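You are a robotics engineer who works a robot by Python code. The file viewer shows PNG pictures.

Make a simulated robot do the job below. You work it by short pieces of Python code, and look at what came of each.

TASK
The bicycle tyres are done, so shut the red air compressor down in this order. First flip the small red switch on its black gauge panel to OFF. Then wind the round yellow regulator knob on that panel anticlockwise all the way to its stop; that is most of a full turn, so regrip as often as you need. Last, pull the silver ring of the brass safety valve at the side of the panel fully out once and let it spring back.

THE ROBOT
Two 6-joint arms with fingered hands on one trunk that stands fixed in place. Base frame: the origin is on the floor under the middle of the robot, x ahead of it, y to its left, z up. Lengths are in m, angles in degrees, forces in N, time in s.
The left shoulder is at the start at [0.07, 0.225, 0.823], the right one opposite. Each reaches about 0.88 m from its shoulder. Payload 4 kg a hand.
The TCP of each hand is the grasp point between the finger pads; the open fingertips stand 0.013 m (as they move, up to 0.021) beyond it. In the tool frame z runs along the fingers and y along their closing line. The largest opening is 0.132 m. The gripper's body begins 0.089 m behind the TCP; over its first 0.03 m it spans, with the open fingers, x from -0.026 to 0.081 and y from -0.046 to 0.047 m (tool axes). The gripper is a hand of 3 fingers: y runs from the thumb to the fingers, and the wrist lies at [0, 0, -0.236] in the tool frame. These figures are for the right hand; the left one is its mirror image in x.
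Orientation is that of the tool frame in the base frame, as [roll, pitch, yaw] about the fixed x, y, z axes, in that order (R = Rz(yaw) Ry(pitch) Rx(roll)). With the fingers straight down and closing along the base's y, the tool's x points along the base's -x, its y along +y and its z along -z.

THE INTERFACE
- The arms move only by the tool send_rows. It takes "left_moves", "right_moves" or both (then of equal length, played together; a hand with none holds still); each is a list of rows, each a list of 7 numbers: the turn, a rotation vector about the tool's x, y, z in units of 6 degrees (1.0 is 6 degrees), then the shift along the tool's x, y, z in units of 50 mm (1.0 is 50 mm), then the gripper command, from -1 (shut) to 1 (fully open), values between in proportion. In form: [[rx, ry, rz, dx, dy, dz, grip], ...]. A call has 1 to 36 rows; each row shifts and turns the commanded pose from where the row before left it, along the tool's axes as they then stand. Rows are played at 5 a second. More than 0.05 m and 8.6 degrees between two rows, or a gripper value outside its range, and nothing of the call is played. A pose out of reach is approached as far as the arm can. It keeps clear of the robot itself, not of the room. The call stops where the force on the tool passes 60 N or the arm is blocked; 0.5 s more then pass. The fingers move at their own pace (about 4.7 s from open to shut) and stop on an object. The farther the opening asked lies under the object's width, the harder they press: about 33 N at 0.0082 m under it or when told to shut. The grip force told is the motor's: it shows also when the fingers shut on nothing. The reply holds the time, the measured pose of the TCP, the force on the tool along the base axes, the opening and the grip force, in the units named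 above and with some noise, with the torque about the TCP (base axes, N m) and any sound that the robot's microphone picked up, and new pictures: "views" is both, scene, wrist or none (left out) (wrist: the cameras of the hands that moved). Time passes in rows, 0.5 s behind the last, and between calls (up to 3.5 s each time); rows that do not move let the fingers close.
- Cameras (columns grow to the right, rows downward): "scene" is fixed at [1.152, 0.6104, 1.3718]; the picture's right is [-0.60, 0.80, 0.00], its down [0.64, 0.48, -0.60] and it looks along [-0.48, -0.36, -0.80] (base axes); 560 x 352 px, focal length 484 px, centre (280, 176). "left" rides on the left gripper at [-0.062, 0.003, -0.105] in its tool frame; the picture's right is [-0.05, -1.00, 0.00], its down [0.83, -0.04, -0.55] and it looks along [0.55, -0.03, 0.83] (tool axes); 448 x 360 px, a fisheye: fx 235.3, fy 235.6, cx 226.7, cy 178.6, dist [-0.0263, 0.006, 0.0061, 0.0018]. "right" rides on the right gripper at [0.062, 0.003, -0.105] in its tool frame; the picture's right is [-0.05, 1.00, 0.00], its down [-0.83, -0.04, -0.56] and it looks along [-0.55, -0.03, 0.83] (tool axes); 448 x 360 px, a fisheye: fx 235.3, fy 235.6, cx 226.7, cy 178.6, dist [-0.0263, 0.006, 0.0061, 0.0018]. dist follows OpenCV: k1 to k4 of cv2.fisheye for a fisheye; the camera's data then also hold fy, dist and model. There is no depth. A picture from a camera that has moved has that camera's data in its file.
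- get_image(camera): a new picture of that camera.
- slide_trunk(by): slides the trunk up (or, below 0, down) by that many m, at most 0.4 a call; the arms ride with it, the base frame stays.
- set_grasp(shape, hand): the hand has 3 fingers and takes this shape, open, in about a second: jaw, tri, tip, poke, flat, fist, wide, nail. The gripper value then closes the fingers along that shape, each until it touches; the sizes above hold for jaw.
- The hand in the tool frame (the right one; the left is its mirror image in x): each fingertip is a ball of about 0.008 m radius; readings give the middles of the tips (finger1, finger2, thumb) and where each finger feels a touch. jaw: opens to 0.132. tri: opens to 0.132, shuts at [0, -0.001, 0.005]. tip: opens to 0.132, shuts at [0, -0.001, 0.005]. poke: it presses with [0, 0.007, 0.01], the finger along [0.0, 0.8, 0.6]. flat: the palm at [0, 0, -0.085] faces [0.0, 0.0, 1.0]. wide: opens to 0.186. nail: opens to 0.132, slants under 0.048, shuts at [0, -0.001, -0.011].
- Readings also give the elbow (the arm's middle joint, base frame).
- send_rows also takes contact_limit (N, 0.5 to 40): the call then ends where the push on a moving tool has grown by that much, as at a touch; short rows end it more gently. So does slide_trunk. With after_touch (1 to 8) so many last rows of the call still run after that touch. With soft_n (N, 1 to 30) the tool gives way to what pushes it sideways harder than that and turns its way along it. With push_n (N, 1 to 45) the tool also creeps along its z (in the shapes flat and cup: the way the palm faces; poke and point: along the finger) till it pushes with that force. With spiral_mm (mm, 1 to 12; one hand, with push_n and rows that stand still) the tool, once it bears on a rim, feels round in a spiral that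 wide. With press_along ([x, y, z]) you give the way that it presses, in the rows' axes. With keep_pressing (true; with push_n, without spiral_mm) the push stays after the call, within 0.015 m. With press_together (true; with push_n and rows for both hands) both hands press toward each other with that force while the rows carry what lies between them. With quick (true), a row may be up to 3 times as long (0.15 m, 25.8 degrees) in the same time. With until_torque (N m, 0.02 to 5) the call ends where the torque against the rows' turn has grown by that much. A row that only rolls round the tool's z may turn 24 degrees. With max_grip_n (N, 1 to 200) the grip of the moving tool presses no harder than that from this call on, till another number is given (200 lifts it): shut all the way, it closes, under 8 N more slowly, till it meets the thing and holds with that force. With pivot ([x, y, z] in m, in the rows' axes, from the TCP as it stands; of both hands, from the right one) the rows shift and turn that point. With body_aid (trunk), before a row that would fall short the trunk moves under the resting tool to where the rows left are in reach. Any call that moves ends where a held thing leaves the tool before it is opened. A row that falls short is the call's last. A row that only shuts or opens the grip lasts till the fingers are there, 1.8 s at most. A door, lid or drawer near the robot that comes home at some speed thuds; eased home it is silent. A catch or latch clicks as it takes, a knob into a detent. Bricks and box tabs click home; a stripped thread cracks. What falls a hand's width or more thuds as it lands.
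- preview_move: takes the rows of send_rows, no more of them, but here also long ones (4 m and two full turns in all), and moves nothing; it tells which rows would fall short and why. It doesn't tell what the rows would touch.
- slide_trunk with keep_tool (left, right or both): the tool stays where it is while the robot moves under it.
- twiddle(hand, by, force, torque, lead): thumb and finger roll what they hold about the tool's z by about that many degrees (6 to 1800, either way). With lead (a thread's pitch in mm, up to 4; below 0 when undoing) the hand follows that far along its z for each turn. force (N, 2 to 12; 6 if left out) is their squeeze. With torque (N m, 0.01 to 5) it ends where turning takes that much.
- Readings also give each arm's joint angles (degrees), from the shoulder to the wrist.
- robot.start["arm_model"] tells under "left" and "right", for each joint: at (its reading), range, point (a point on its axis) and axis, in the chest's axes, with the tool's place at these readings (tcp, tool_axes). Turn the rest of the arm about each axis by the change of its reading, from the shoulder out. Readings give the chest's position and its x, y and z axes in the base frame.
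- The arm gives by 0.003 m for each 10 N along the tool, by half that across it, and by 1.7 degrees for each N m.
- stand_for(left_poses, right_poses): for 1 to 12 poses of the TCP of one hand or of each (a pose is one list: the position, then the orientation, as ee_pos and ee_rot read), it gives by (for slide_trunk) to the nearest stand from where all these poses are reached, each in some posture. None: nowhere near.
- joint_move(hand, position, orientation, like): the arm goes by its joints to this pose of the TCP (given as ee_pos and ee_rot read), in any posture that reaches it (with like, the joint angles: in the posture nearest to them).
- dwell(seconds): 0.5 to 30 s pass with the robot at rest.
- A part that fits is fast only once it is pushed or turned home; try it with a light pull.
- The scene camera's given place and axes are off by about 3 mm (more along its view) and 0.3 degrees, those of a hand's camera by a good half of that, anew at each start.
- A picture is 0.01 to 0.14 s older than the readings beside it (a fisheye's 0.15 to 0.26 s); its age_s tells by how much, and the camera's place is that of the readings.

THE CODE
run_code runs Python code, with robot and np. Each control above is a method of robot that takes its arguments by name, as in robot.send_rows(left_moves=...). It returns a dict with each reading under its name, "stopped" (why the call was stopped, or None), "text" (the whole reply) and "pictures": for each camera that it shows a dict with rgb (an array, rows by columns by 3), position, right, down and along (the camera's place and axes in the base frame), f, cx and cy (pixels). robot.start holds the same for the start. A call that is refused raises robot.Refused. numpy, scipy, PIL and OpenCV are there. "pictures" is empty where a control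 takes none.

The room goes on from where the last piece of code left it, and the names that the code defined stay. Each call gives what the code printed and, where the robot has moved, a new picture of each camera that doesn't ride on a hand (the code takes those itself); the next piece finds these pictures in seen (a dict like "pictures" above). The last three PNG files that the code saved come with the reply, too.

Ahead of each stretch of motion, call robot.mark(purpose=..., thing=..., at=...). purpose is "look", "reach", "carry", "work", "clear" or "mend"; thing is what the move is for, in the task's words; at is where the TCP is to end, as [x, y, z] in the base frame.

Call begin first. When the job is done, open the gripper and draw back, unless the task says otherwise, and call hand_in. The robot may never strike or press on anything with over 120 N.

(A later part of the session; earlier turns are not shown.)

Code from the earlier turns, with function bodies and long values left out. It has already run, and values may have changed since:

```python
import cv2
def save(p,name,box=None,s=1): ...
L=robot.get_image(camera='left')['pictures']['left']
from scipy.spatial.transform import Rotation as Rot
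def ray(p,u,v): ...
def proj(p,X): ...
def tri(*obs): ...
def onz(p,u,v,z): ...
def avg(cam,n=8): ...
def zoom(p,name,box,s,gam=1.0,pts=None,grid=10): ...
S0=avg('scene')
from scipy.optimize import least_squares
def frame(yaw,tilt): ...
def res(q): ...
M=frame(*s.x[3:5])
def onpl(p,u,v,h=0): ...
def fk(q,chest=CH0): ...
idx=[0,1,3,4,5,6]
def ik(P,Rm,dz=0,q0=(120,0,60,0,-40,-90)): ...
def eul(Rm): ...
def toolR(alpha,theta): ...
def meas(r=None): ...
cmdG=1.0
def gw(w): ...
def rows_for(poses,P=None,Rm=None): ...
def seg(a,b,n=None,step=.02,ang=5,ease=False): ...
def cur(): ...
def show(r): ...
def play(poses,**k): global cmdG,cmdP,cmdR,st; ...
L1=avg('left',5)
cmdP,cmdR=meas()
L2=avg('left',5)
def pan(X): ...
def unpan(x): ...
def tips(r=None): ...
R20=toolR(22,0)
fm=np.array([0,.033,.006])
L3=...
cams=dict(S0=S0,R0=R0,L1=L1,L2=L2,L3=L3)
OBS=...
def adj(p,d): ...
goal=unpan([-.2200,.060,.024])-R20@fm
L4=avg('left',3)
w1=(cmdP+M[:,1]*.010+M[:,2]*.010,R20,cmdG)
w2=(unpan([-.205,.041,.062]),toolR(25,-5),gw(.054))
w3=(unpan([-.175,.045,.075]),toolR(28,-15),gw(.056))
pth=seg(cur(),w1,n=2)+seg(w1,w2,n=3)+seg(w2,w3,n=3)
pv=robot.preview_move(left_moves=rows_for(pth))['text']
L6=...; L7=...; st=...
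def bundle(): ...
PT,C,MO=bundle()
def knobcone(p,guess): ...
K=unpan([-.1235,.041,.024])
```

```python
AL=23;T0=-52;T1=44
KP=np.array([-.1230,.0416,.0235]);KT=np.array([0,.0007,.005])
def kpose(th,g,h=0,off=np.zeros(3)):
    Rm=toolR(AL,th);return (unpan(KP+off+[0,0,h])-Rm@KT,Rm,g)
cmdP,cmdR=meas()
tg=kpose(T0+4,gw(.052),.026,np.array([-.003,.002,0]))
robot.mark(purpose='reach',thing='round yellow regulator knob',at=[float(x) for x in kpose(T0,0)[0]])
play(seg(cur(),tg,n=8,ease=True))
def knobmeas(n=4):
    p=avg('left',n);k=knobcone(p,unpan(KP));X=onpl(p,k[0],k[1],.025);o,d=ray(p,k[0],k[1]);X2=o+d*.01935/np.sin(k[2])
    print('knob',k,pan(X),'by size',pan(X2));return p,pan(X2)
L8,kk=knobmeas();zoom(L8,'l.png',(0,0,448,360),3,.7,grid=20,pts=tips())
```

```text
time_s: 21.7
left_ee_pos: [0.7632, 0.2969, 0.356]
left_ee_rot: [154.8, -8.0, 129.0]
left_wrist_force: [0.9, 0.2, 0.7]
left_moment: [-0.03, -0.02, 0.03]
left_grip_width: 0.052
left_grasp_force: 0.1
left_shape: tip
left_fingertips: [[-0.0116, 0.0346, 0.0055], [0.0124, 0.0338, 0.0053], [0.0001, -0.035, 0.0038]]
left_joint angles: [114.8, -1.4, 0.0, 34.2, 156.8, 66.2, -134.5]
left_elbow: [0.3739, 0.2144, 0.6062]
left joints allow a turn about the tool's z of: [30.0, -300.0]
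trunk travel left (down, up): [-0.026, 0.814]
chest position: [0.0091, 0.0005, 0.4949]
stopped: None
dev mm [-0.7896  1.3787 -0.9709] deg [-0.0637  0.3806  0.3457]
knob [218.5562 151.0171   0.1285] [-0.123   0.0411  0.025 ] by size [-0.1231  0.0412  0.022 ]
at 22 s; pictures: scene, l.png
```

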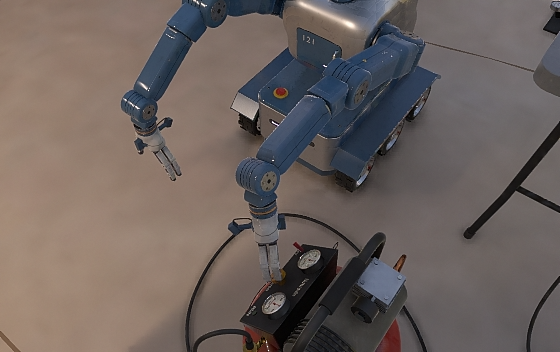

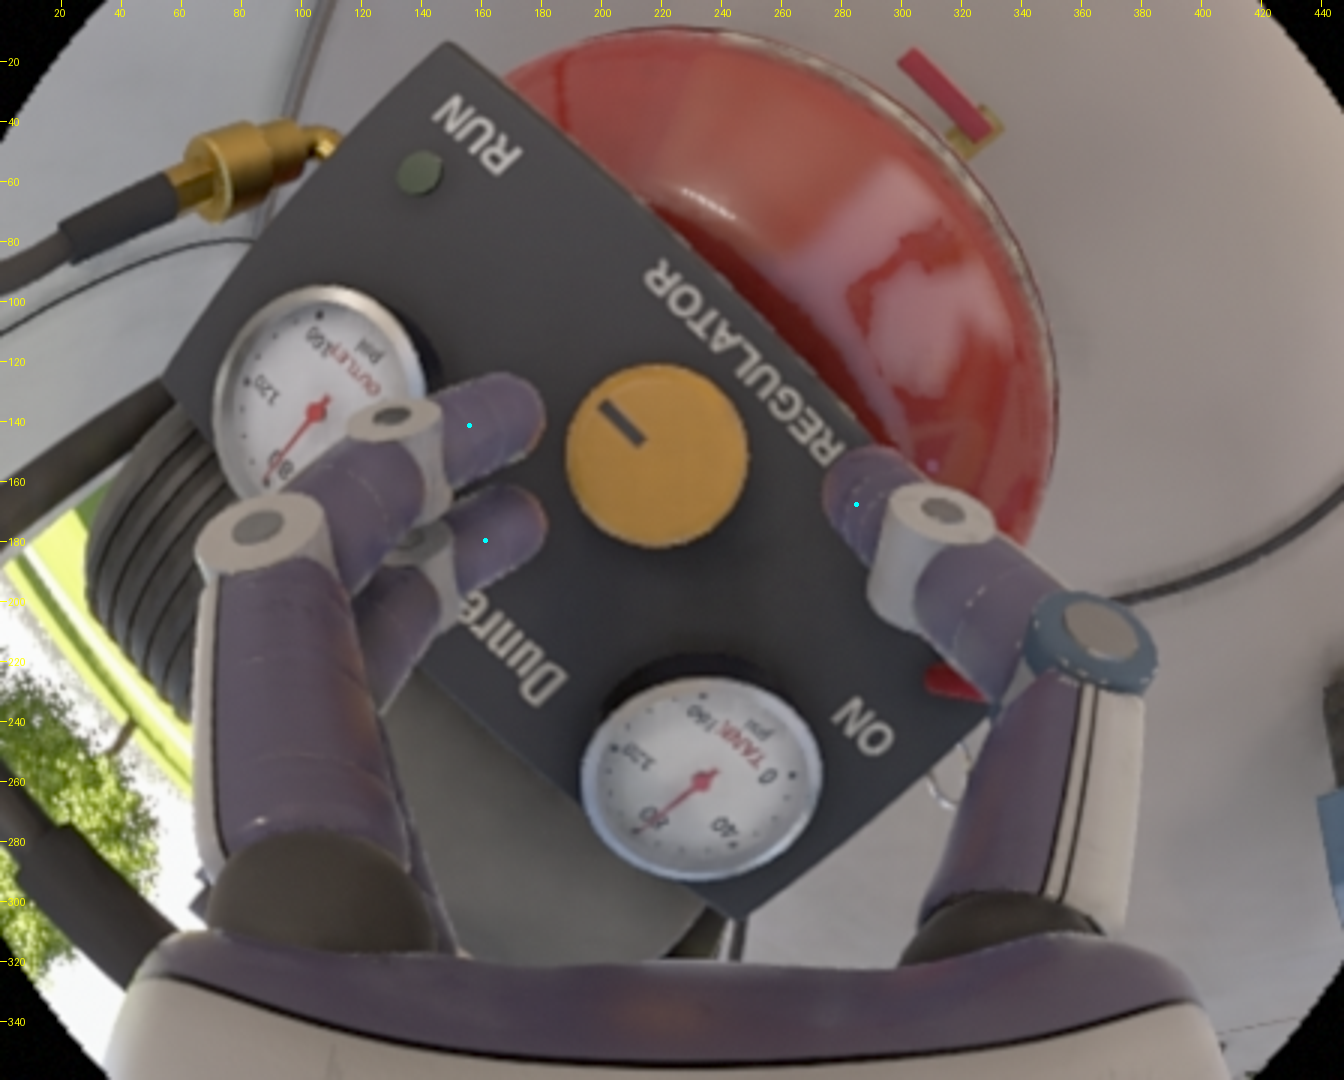

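```python
def camrel(p,P,Rm):
    B=np.array([p['right'],p['down'],p['along']]).T
    return Rm.T@(p['position']-P),Rm.T@B
E=lambda e:Rot.from_euler('xyz',e,degrees=True).as_matrix()
for p,P,e in [(L,[0.4158, 0.4673, 0.544],[179.9, -1.5, 180.0]),(L1,[0.5703, 0.3316, 0.4479],[149.7, 18.8, 167.7]),(L2,[0.628, 0.2814, 0.4029],[136.0, 22.3, 159.9]),(L3,[0.6625, 0.28, 0.3463],[137.8, 16.7, 165.7]),(L4,[0.6689, 0.2968, 0.3257],[137.9, 16.7, 165.8]),(L6,[0.7162, 0.282, 0.3728],[140.7, 12.2, 151.2]),(L7,[0.7159, 0.282, 0.3731],[140.5, 12.5, 150.7]),(L8,st['left_ee_pos'],st['left_ee_rot'])]:
    t,B=camrel(p,np.array(P),E(e));print(t,B[:,2],B[:,0])
L8b,kk=knobmeas()
print(L8['position'],L8b['position'],L8['age_s'])
zoom(L8b,'l.png',(130,100,330,230),6,.7,pts=tips())
```

```text
[-0.0593  0.002  -0.1042] [ 0.5536 -0.0268  0.8323] [-0.0513 -0.9987  0.002 ]
[-0.0599  0.0011 -0.1063] [ 0.5548 -0.0278  0.8315] [-0.0497 -0.9988 -0.0001]
[-0.0601  0.0007 -0.1049] [ 0.5561 -0.0291  0.8307] [-0.0523 -0.9986  0.    ]
[-0.0593  0.0019 -0.1055] [ 0.5538 -0.031   0.8321] [-0.0529 -0.9986 -0.0021]
[-0.0604  0.0017 -0.1036] [ 0.5538 -0.0292  0.8322] [-0.0518 -0.9987 -0.0006]
[-0.0597  0.0013 -0.1045] [ 0.5551 -0.0265  0.8313] [-0.0525 -0.9986  0.0031]
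[-0.0616  0.0013 -0.1041] [ 0.5582 -0.0288  0.8293] [-0.0495 -0.9987 -0.0013]
[-0.0629  0.0004 -0.1039] [ 0.5541 -0.0305  0.832 ] [-0.0524 -0.9986 -0.0017]
knob [218.5296 151.0048   0.1284] [-0.123   0.0411  0.025 ] by size [-0.1231  0.0413  0.0219]
[0.7765 0.2107 0.4405] [0.7765 0.2107 0.4405] 0.245
at 22 s; pictures: l.png
```

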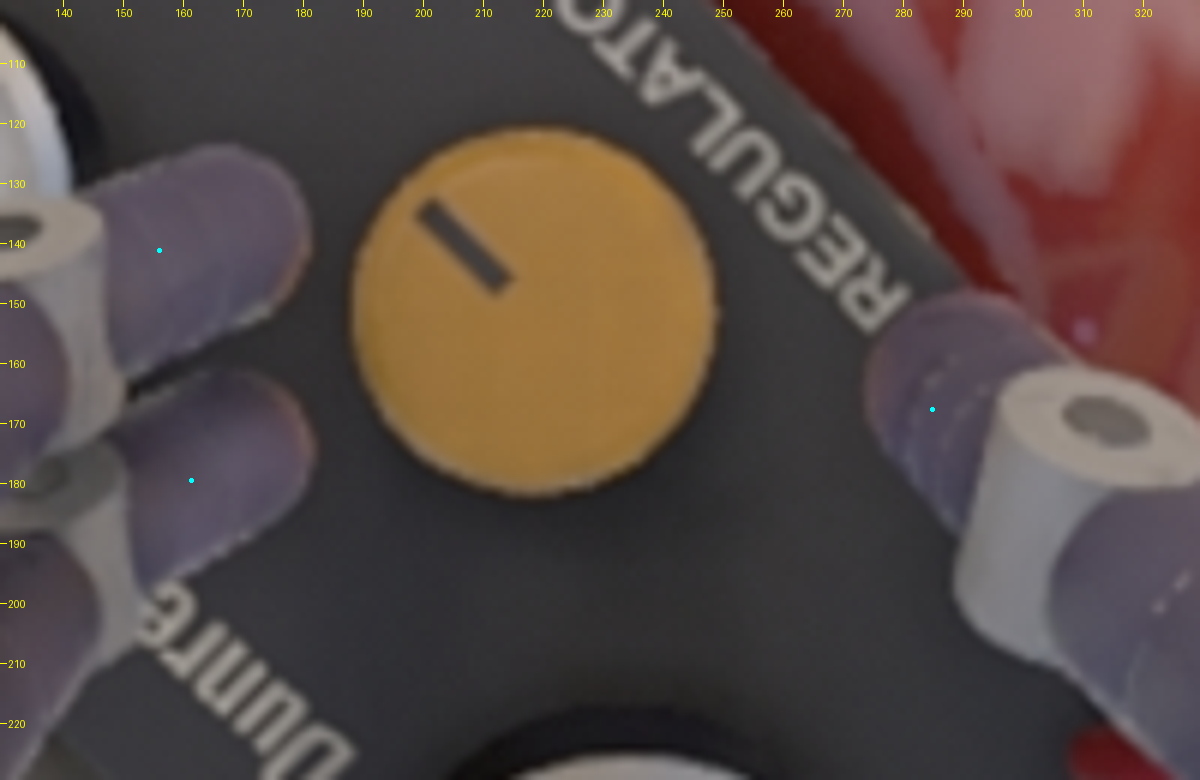

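```python
KP=np.array([-.1230,.0413,.0232])
g1=kpose(T0,gw(.048));g2=kpose(T0,gw(.02))
play(seg(cur(),g1,n=4,ease=True),contact_limit=8)
if not st['stopped']:
    play([g2],max_grip_n=16)
print([pan(t) for t in tips()])
L9,kk=knobmeas();zoom(L9,'l.png',(130,90,330,230),6,.7,pts=tips())
zoom(avg('scene',4),'s.png',(235,215,335,325),9,.7)
```

```text
time_s: 23.4
left_ee_pos: [0.7691, 0.312, 0.3347]
left_ee_rot: [157.7, -10.3, 125.7]
left_wrist_force: [1.1, -0.4, -0.4]
left_moment: [-0.02, -0.03, -0.02]
left_grip_width: 0.0473
left_grasp_force: 0.0
left_shape: tip
left_fingertips: [[-0.0119, 0.0314, 0.0046], [0.0118, 0.0318, 0.0046], [-0.0003, -0.0331, 0.0037]]
left_joint angles: [105.3, 0.3, 0.0, 18.5, 158.3, 73.5, -142.6]
left_elbow: [0.3897, 0.2265, 0.5491]
left joints allow a turn about the tool's z of: [30.0, -310.0]
trunk travel left (down, up): [-0.026, 0.814]
chest position: [0.009, 0.0005, 0.4949]
stopped: None
dev mm [ 2.106   1.3507 -0.638 ] deg [0.1127 1.4975 0.5867]
time_s: 24.6
left_ee_pos: [0.7699, 0.3117, 0.3326]
left_ee_rot: [157.7, -10.3, 125.7]
left_wrist_force: [0.0, 0.7, 0.0]
left_mean force: [-0.49, 0.39, -0.15]
left_moment: [0.01, 0.0, 0.03]
left_grip_width: 0.0286
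left_grasp_force: 11.6
left_shape: tip
left_fingertips: [[-0.0119, 0.0221, 0.0048], [0.0115, 0.0188, 0.0035], [-0.0001, -0.0218, 0.0042]]
left_touch: [[-0.0094, 0.0166, 0.0022], [0.0083, 0.018, -0.0027], [0.0002, -0.016, 0.0002]]
left_joint angles: [105.3, 0.3, 0.0, 18.8, 158.2, 73.3, -142.5]
left_elbow: [0.3897, 0.2265, 0.5491]
left joints allow a turn about the tool's z of: [30.0, -310.0]
trunk travel left (down, up): [-0.026, 0.814]
chest position: [0.0093, 0.0006, 0.4949]
stopped: None
dev mm [ 2.906   1.0507 -2.738 ] deg [0.1127 1.4975 0.5867]
[array([-0.0965,  0.0447,  0.0246]), array([-0.1127,  0.0602,  0.0171]), array([-0.1382,  0.0268,  0.0216])]
knob [223.0719 168.8587   0.157 ] [-0.1234  0.0428  0.025 ] by size [-0.1237  0.0431  0.0223]
at 25 s; pictures: scene, l.png, s.png
```

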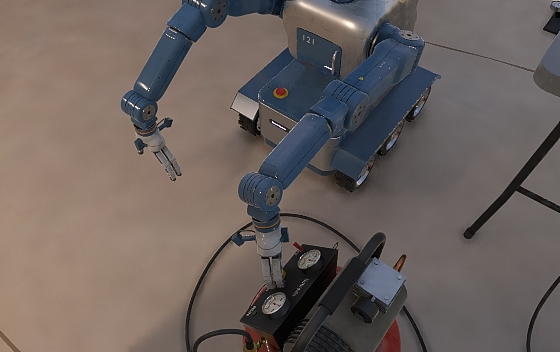

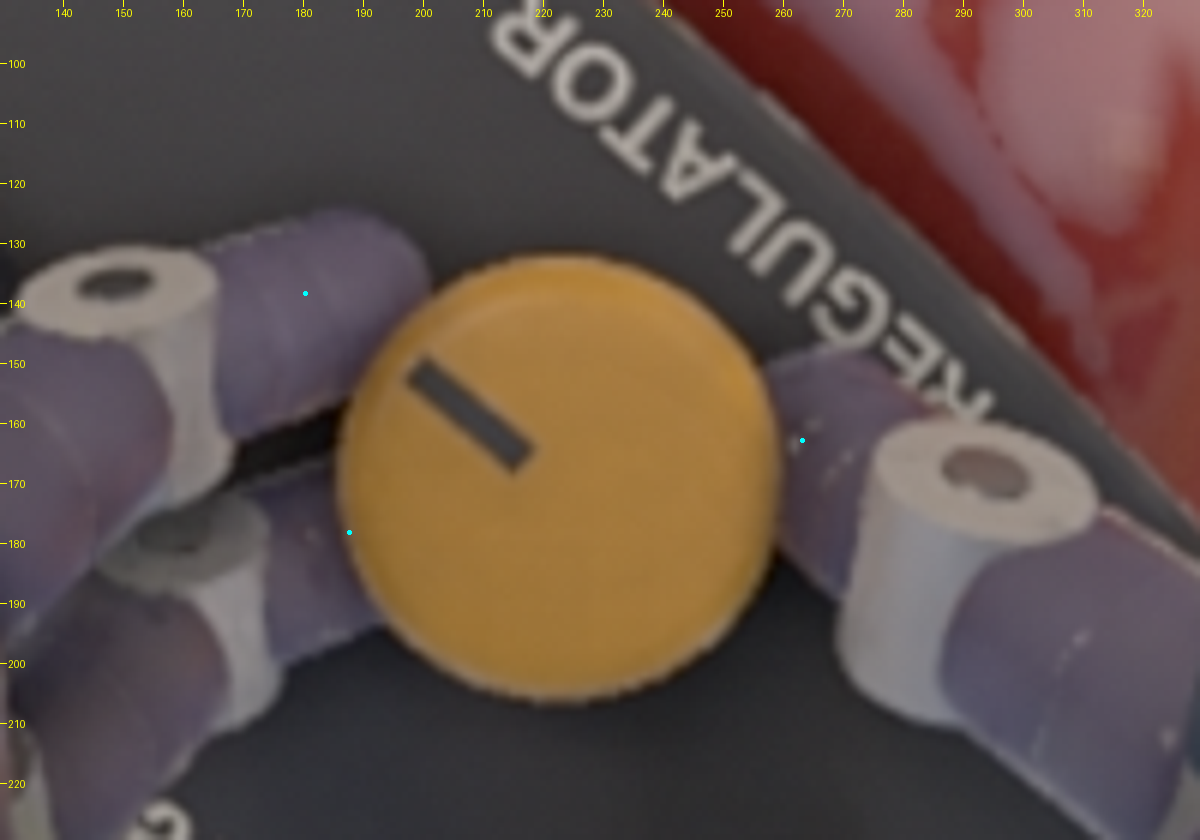

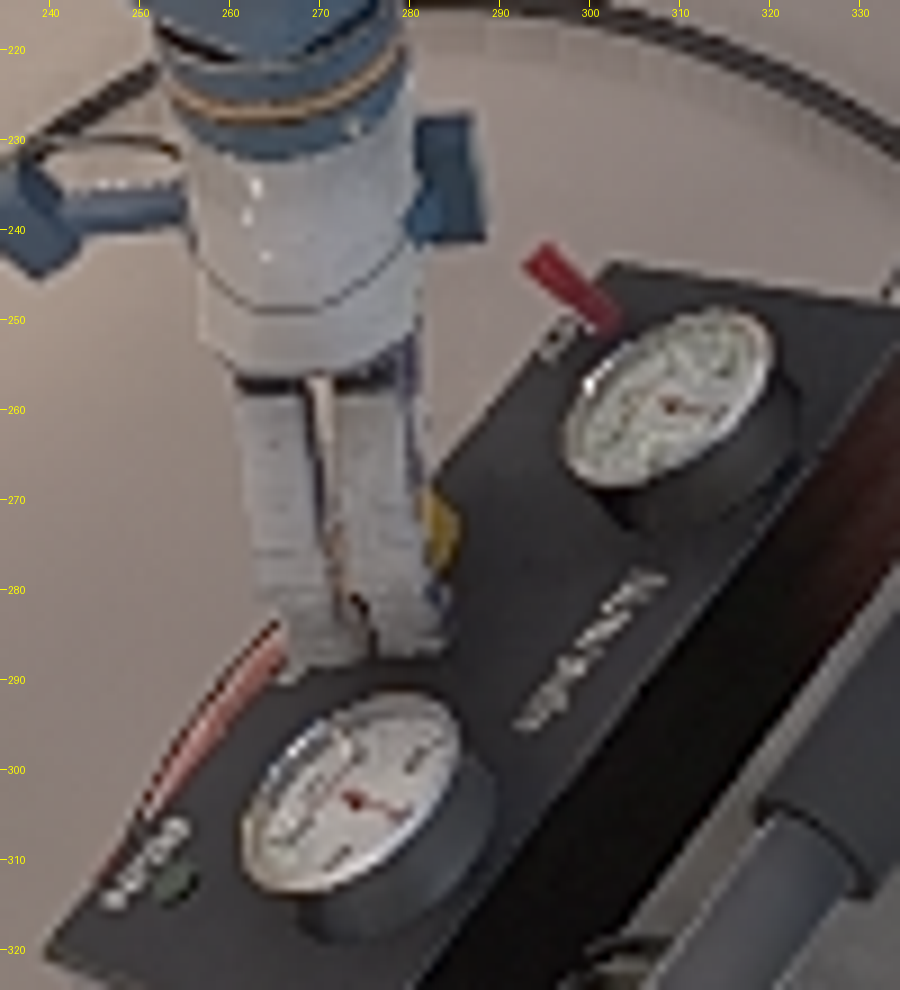

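```python
T1=38
def stroke(t0,t1,g,step=6,**k):
    n=int(np.ceil(abs(t1-t0)/step));return [kpose(t,g,**k) for t in np.linspace(t0,t1,n+1)[1:]]
def rect(p,h,c=(-.123,.0415),w=.03,n=200):
    xs=np.linspace(-w,w,n);G=np.array([[proj(p,unpan([c[0]+x,c[1]-y,h])) for x in xs] for y in xs],dtype=np.float32)
    return cv2.remap(p['rgb'].astype(np.float32),G[...,0],G[...,1],cv2.INTER_CUBIC)
def knobang(p):
    k=knobcone(p,unpan(KP));c=pan(onpl(p,k[0],k[1],.025))
    im=rect(p,.031,c[:2],.02,61);yy,xx=np.mgrid[-30:31,-30:31]*(.02/30)
    r=np.hypot(xx,yy);ins=r<.0155;m=ins&(im[...,0]<.7*np.median(im[...,0][ins]))
    P=np.c_[xx[m],-yy[m]];mu=P.mean(0);v=np.linalg.svd(P-mu)[2][0];v*=np.sign(v@mu)
    return round(float(np.degrees(np.arctan2(v[1],v[0]))%360),1),round(float(np.degrees(np.arctan2(mu[1],mu[0]))%360),1)
print(knobang(L7),knobang(L8),knobang(L9))
robot.mark(purpose='work',thing='round yellow regulator knob',at=[float(x) for x in kpose(T1,0)[0]])
play(stroke(T0,T1,gw(.018)),until_torque=.3)
print([pan(t) for t in tips()])
L10,kk=knobmeas();zoom(L10,'l.png',(0,0,448,360),3,.7,grid=20);print(knobang(L10))
```

```text
(359.5, 359.2) (0.0, 0.2) (359.0, 0.7)
time_s: 28.0
left_ee_pos: [0.7729, 0.3139, 0.333]
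left_ee_rot: [137.8, 41.3, -165.3]
left_wrist_force: [17.3, 10.1, 0.1]
left_moment: [-0.06, 0.02, -0.07]
left_grip_width: 0.0265
left_grasp_force: 16.3
left_shape: tip
left_fingertips: [[-0.0119, 0.0221, 0.0048], [0.0119, 0.0168, 0.0037], [0.0005, -0.0208, 0.0043]]
left_touch: [[-0.0104, 0.0182, 0.0025], [0.0083, 0.0175, -0.0028], [-0.0007, -0.0163, -0.0006]]
left_joint angles: [106.1, -9.1, 0.0, 35.1, 121.8, 68.2, -27.0]
left_elbow: [0.3872, 0.1752, 0.5548]
left joints allow a turn about the tool's z of: [140.0, -200.0]
trunk travel left (down, up): [-0.026, 0.814]
chest position: [0.0097, 0.0003, 0.4945]
stopped: None
dev mm [ 5.2501  5.4515 -0.5105] deg [-0.0397  0.189   0.006 ]
[array([-0.1223,  0.0687,  0.0242]), array([-0.1367,  0.0508,  0.0159]), array([-0.1051,  0.0277,  0.0198])]
knob [223.1308 166.7139   0.1564] [-0.1236  0.0416  0.025 ] by size [-0.1239  0.0413  0.0227]
(89.3, 89.8)
at 28 s; pictures: scene, l.png
```

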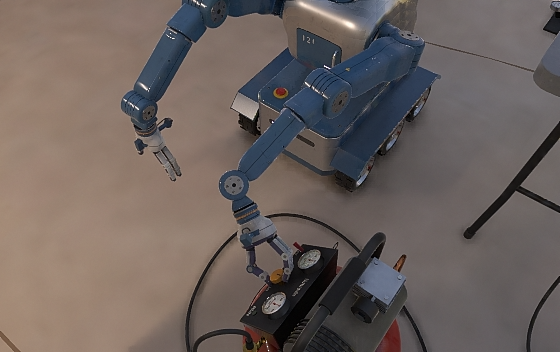

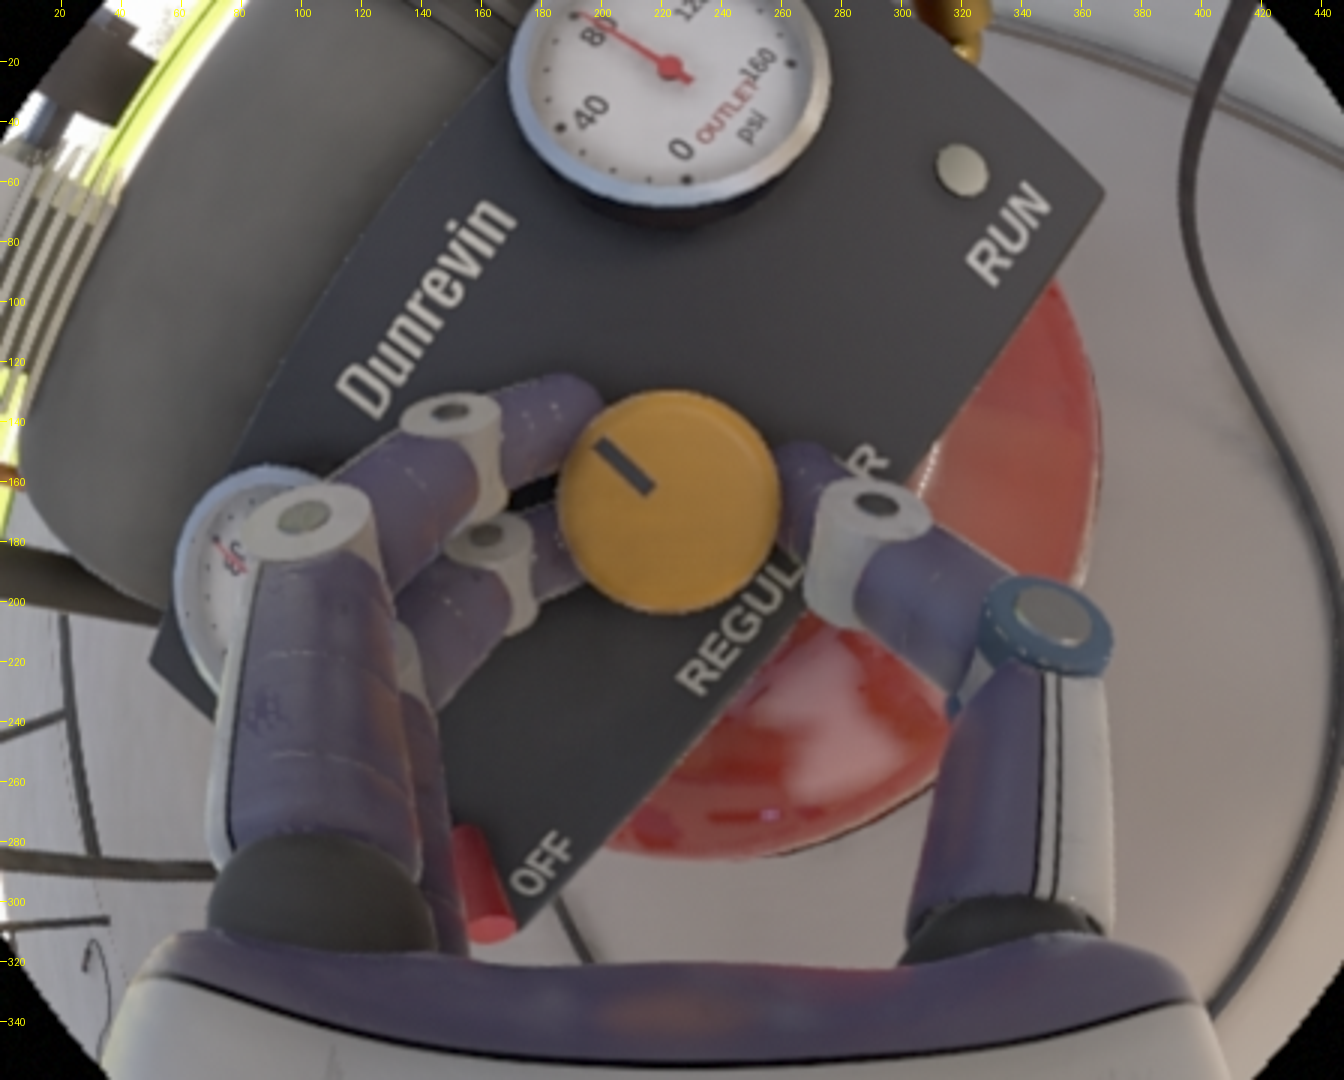

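```python
T0=-47
op=(cmdP,cmdR,gw(.046))
AL=24;KP=np.array([-.1228,.0416,.0238])
back=stroke(T1,T0,gw(.048),step=8)
robot.mark(purpose='reach',thing='round yellow regulator knob',at=[float(x) for x in back[-1][0]])
play([op]+back)
CT=np.array([-.061,.0015,-.1045])
def knobtool(p):
    k=knobcone(p,unpan(KP));o,d=ray(p,k[0],k[1]);P,Rm=meas();return CT+Rm.T@d*.019/np.sin(k[2])
L11,kk=knobmeas();zoom(L11,'l.png',(0,0,448,360),3,.7,grid=20);print(knobang(L11),knobtool(L11))
```

```text
time_s: 32.3
left_ee_pos: [0.7672, 0.3101, 0.3353]
left_ee_rot: [154.4, -6.6, 129.3]
left_wrist_force: [0.6, -0.2, 0.5]
left_moment: [-0.02, 0.0, -0.03]
left_grip_width: 0.0488
left_grasp_force: 0.0
left_shape: tip
left_fingertips: [[-0.0123, 0.0318, 0.0062], [0.0131, 0.0315, 0.0054], [0.0, -0.0332, 0.0046]]
left_joint angles: [113.6, 0.2, 0.0, 35.4, 156.5, 62.6, -134.1]
left_elbow: [0.3791, 0.2263, 0.5972]
left joints allow a turn about the tool's z of: [30.0, -300.0]
trunk travel left (down, up): [-0.028, 0.812]
chest position: [0.0092, 0.0001, 0.4945]
stopped: None
dev mm [ 0.1496 -0.3438 -0.6017] deg [-0.1749  0.3542  0.2489]
knob [221.957  163.0274   0.1538] [-0.1233  0.042   0.025 ] by size [-0.1235  0.0421  0.0231]
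(83.9, 85.2) [0.001  0.0004 0.0029]
at 32 s; pictures: scene, l.png
```

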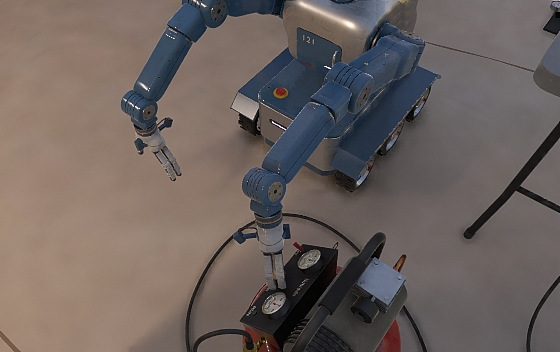

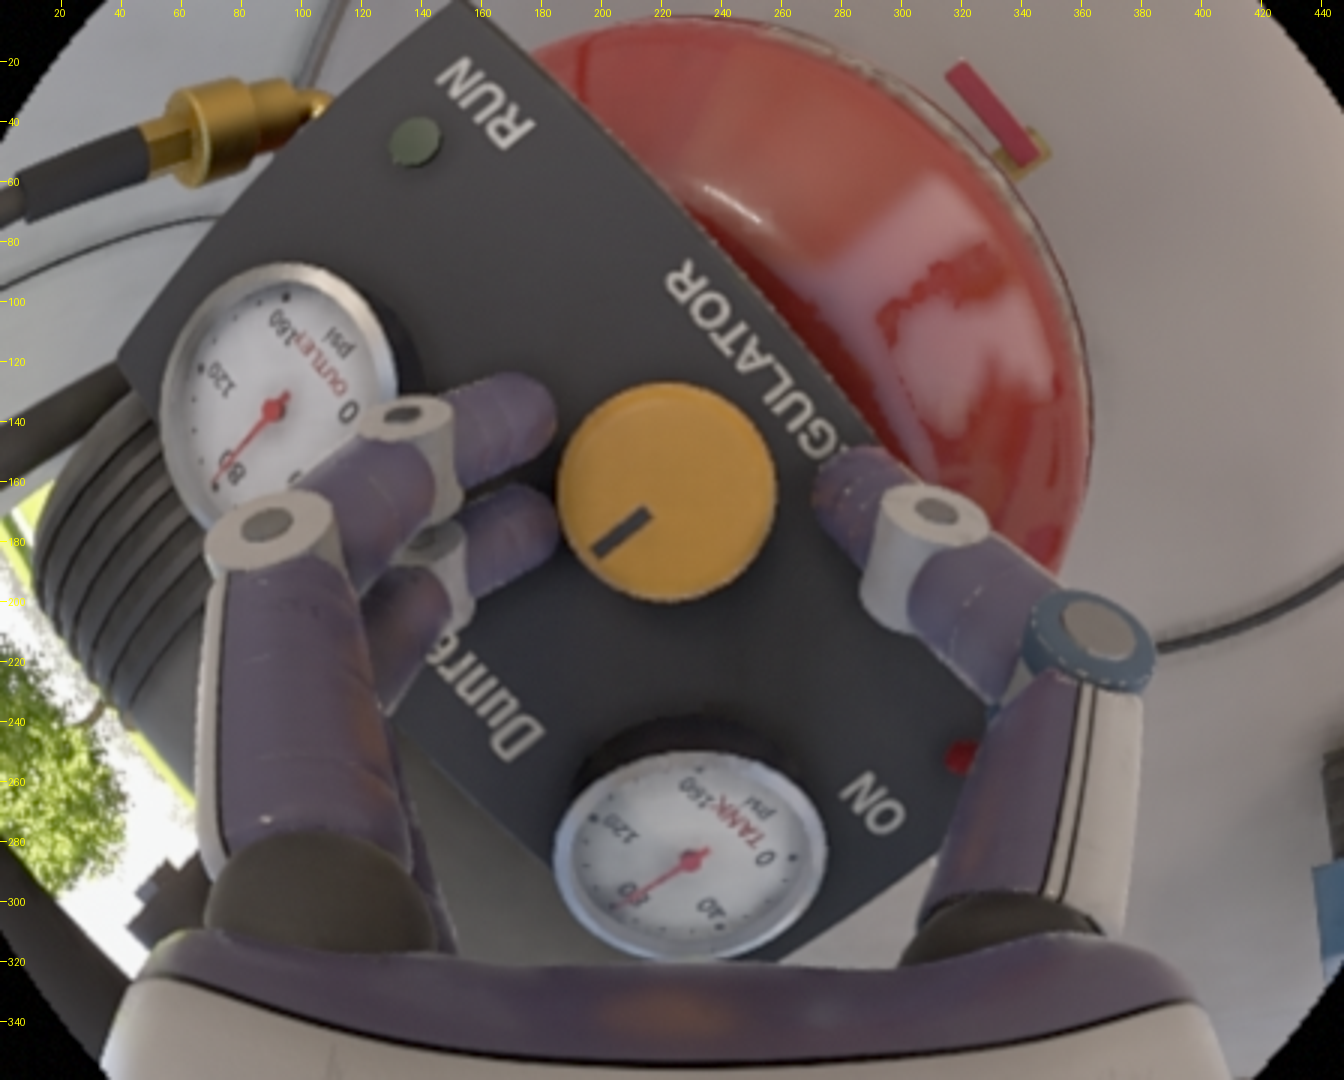

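```python
T1=40
robot.mark(purpose='work',thing='round yellow regulator knob',at=[float(x) for x in kpose(T1,0)[0]])
play([kpose(T0,gw(.02))]+stroke(T0,T1,gw(.02)),until_torque=.25)
L12,kk=knobmeas();zoom(L12,'l.png',(0,0,448,360),3,.7,grid=20);print(knobang(L12),knobtool(L12),M.T@st['left_wrist_force'],M.T@st['left_moment'])
```

```text
time_s: 36.5
left_ee_pos: [0.7705, 0.3121, 0.3345]
left_ee_rot: [137.7, 43.7, -164.4]
left_wrist_force: [12.8, 7.7, 0.8]
left_moment: [0.0, -0.02, -0.17]
left_grip_width: 0.0289
left_grasp_force: 16.1
left_shape: tip
left_fingertips: [[-0.0124, 0.0235, 0.004], [0.0114, 0.0186, 0.0045], [-0.0002, -0.0225, 0.0041]]
left_touch: [[-0.008, 0.0191, 0.0053], [0.0079, 0.0187, -0.0012], [-0.001, -0.0168, 0.0011]]
left_joint angles: [106.2, -9.7, 0.0, 36.0, 120.2, 68.3, -23.3]
left_elbow: [0.3852, 0.1714, 0.5535]
left joints allow a turn about the tool's z of: [140.0, -200.0]
trunk travel left (down, up): [-0.028, 0.812]
chest position: [0.0093, 0.0001, 0.4945]
stopped: None
dev mm [2.6486 3.849  0.4198] deg [ 0.0224 -0.2361 -0.0705]
knob [223.4496 164.0622   0.154 ] [-0.1225  0.042   0.025 ] by size [-0.1227  0.0419  0.0231]
(177.3, 173.2) [0.0014 0.0002 0.0025] [12.8348  6.393  -4.2623] [-0.0001 -0.1239 -0.1181]
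at 36 s; pictures: scene, l.png
```

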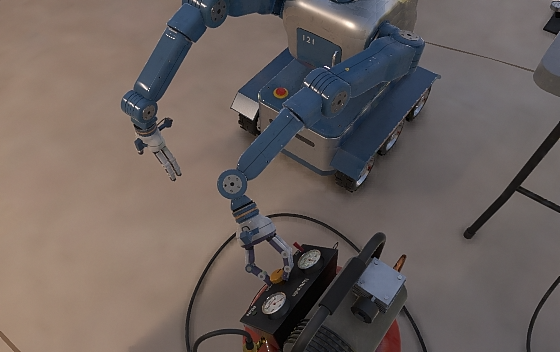

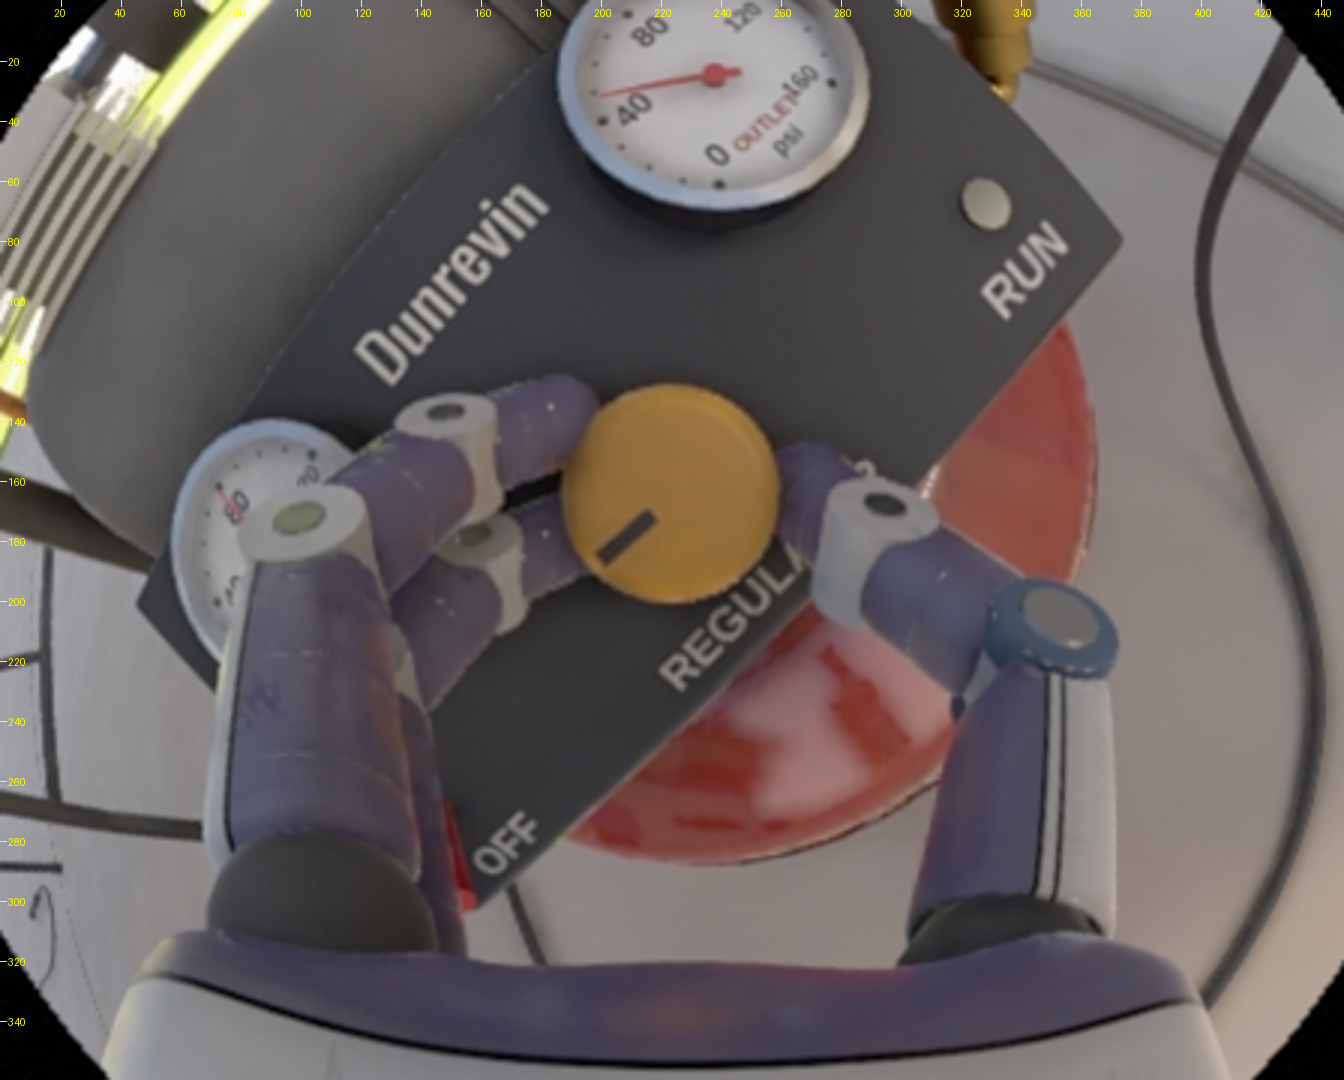

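```python
OFFE=np.array([.0022,.0013,-.0008])
def kpose(th,g,h=0,off=np.zeros(3)):
    Rm=toolR(AL,th);return (unpan(KP+off+OFFE*(th+47)/87+[0,0,h])-Rm@KT,Rm,g)
back=stroke(T1,T0,gw(.048),step=8)
robot.mark(purpose='reach',thing='round yellow regulator knob',at=[float(x) for x in back[-1][0]])
play([kpose(T1,gw(.02)),kpose(T1,gw(.048))]+back)
L13,kk=knobmeas();print(knobang(L13),knobtool(L13))
robot.mark(purpose='work',thing='round yellow regulator knob',at=[float(x) for x in kpose(T1,0)[0]])
play([kpose(T0,gw(.02))]+stroke(T0,T1,gw(.02),step=5),until_torque=.25)
L14,kk=knobmeas();zoom(L14,'l.png',(0,0,448,360),3,.7,grid=20);print(knobang(L14),knobtool(L14),M.T@st['left_wrist_force'],M.T@st['left_moment'])
```

```text
time_s: 40.3
left_ee_pos: [0.7687, 0.31, 0.3373]
left_ee_rot: [154.4, -6.7, 129.1]
left_wrist_force: [0.1, 0.5, 0.0]
left_moment: [0.0, 0.01, -0.01]
left_grip_width: 0.0484
left_grasp_force: 0.0
left_shape: tip
left_fingertips: [[-0.0121, 0.0315, 0.0058], [0.0119, 0.0326, 0.0051], [0.0003, -0.0328, 0.0042]]
left_joint angles: [114.0, 0.2, 0.0, 36.2, 156.3, 62.1, -134.1]
left_elbow: [0.3749, 0.2271, 0.5988]
left joints allow a turn about the tool's z of: [30.0, -300.0]
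trunk travel left (down, up): [-0.028, 0.812]
chest position: [0.0096, -0.0011, 0.4944]
stopped: None
dev mm [ 1.6496 -0.4438  1.3983] deg [-0.0966  0.4175  0.0493]
knob [222.7169 162.7532   0.1535] [-0.1247  0.043   0.025 ] by size [-0.1248  0.043   0.0241]
(172.8, 170.2) [0.0009 0.0004 0.0032]
time_s: 44.9
left_ee_pos: [0.7725, 0.3107, 0.335]
left_ee_rot: [137.7, 43.5, -164.0]
left_wrist_force: [7.1, 3.2, -0.8]
left_moment: [0.01, -0.05, -0.09]
left_grip_width: 0.0301
left_grasp_force: 16.5
left_shape: tip
left_fingertips: [[-0.0115, 0.0233, 0.0049], [0.0123, 0.0213, 0.0043], [-0.0004, -0.0227, 0.0031]]
left_touch: [[-0.0087, 0.0195, 0.0067], [0.0079, 0.0187, -0.0008], [0.0001, -0.0162, 0.0024]]
left_joint angles: [105.4, -9.6, 0.0, 34.3, 120.6, 69.1, -24.1]
left_elbow: [0.3814, 0.1724, 0.5505]
left joints allow a turn about the tool's z of: [140.0, -200.0]
trunk travel left (down, up): [-0.028, 0.812]
chest position: [0.0098, -0.001, 0.4944]
stopped: None
dev mm [2.4555 0.9276 0.7057] deg [-0.0313 -0.0436  0.3295]
knob [222.413  164.5355   0.1535] [-0.1237  0.0422  0.025 ] by size [-0.1239  0.042   0.023 ]
(259.0, 257.6) [0.0018 0.0004 0.0027] [ 7.1145  1.9277 -2.6379] [ 0.0098 -0.096  -0.0373]
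at 45 s; pictures: scene, l.png
```

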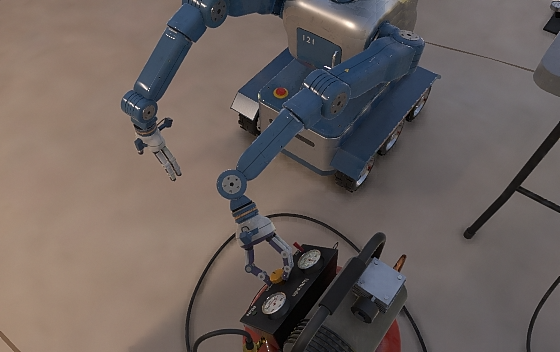

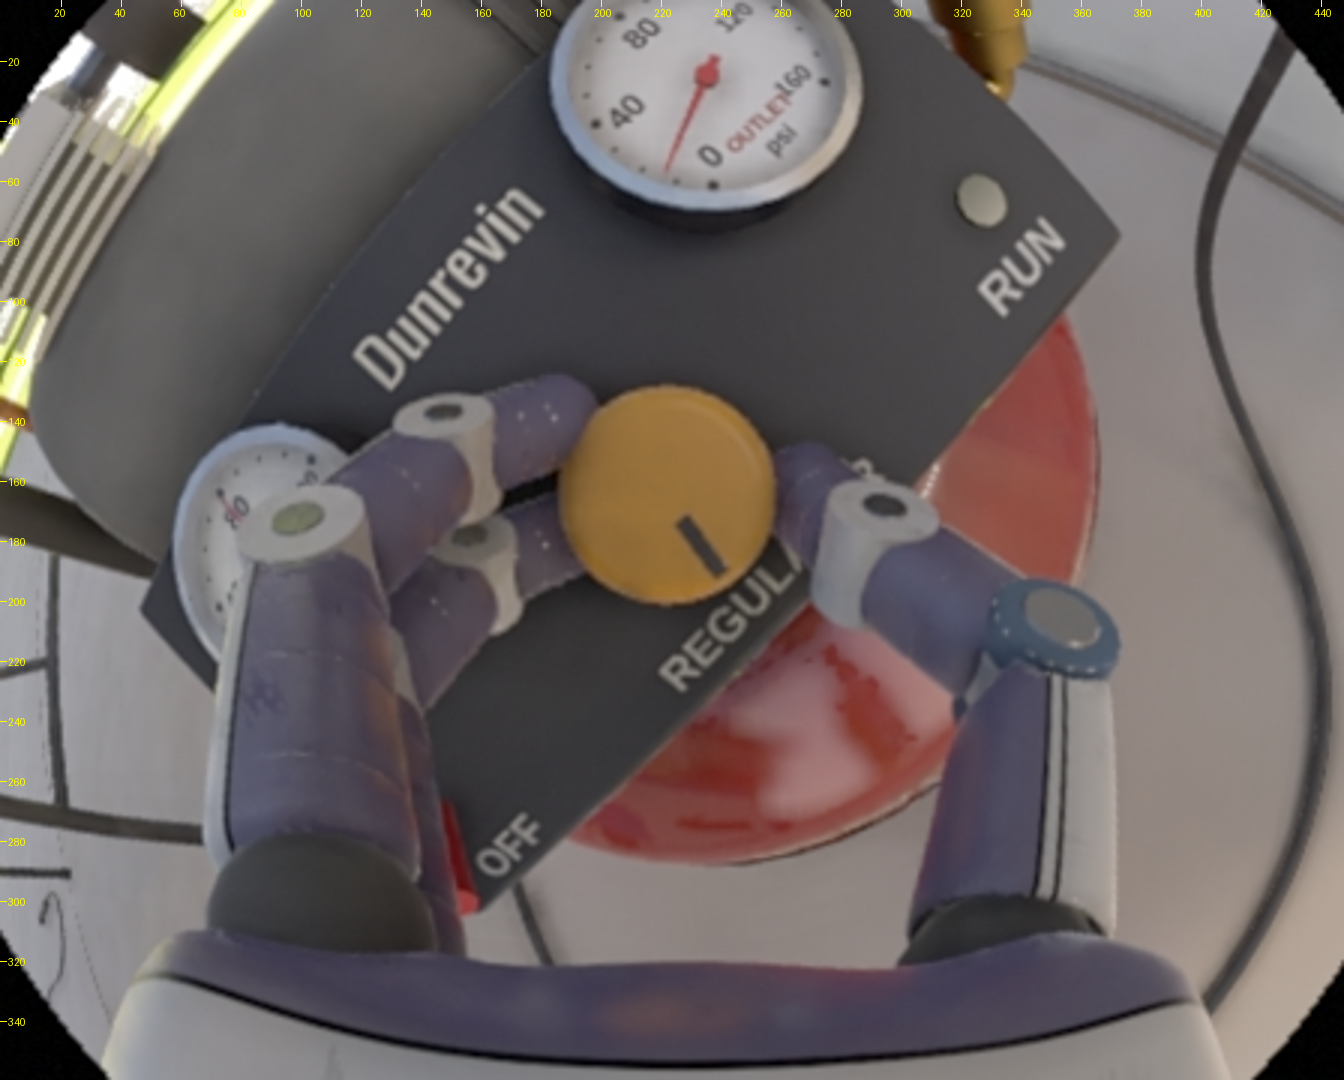

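```python
T0=-22
back=stroke(T1,T0,gw(.048),step=8)
robot.mark(purpose='reach',thing='round yellow regulator knob',at=[float(x) for x in back[-1][0]])
play([kpose(T1,gw(.048))]+back)
L15,kk=knobmeas();print(knobang(L15),knobtool(L15))
robot.mark(purpose='work',thing='round yellow regulator knob',at=[float(x) for x in kpose(15,0)[0]])
play([kpose(T0,gw(.02))]+stroke(T0,2,gw(.02),step=5)+stroke(2,29,gw(.02),step=2.5),until_torque=.18)
L16,kk=knobmeas();zoom(L16,'l.png',(0,0,448,360),3,.7,grid=20);print(knobang(L16),knobtool(L16),M.T@st['left_wrist_force'],M.T@st['left_moment'])
def theta(): y=M.T@meas()[1][:,1];return np.degrees(np.arctan2(-y[0],y[1]))
print(theta())
```

```text
time_s: 48.4
left_ee_pos: [0.7682, 0.31, 0.3358]
left_ee_rot: [143.5, 5.1, 148.8]
left_wrist_force: [0.4, 0.6, 0.0]
left_moment: [-0.02, 0.0, 0.0]
left_grip_width: 0.0479
left_grasp_force: 0.0
left_shape: tip
left_fingertips: [[-0.0122, 0.0325, 0.0053], [0.012, 0.0325, 0.0051], [-0.0003, -0.0327, 0.0038]]
left_joint angles: [119.7, -2.8, 0.0, 51.6, 142.3, 50.3, -96.5]
left_elbow: [0.3637, 0.2095, 0.6264]
left joints allow a turn about the tool's z of: [70.0, -270.0]
trunk travel left (down, up): [-0.028, 0.812]
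chest position: [0.0096, -0.0011, 0.4944]
stopped: None
dev mm [ 0.7652 -0.1893  0.4095] deg [0.1894 0.2712 0.2383]
knob [223.7409 163.4231   0.1531] [-0.1238  0.0428  0.025 ] by size [-0.124   0.0428  0.0229]
(259.4, 257.2) [ 0.0013 -0.0001  0.0034]
time_s: 51.8
left_ee_pos: [0.7702, 0.31, 0.3345]
left_ee_rot: [136.2, 25.1, 172.4]
left_wrist_force: [2.0, -1.6, 0.6]
left_moment: [0.04, 0.03, -0.12]
left_grip_width: 0.0274
left_grasp_force: 14.2
left_shape: tip
left_fingertips: [[-0.0117, 0.0237, 0.0048], [0.0122, 0.021, 0.0053], [0.0, -0.021, 0.0041]]
left_touch: [[-0.0086, 0.0201, 0.0059], [0.0091, 0.0202, -0.0025], [-0.0004, -0.0144, 0.003]]
left_joint angles: [116.7, -7.2, 0.0, 52.1, 126.0, 53.4, -50.1]
left_elbow: [0.3698, 0.1894, 0.6115]
left joints allow a turn about the tool's z of: [120.0, -220.0]
trunk travel left (down, up): [-0.028, 0.812]
chest position: [0.0098, -0.001, 0.4944]
stopped in row 12 (left hand): the torque grew by the amount asked; the commanded pose is now the measured one
stopped: stopped in row 12 (left hand): the torque grew by the amount asked; the commanded pose is now the measured one
dev mm [0.7651 0.2327 0.0762] deg [ -0.0536  11.4995 -13.7465]
knob [221.2939 164.8503   0.1541] [-0.1233  0.0428  0.025 ] by size [-0.1234  0.0427  0.0242]
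(289.7, 287.6) [0.0015 0.0009 0.0023] [ 1.9927 -0.8556  1.489 ] [ 0.0401 -0.0536 -0.1114]
11.07791502570842
at 52 s; pictures: scene, l.png
```

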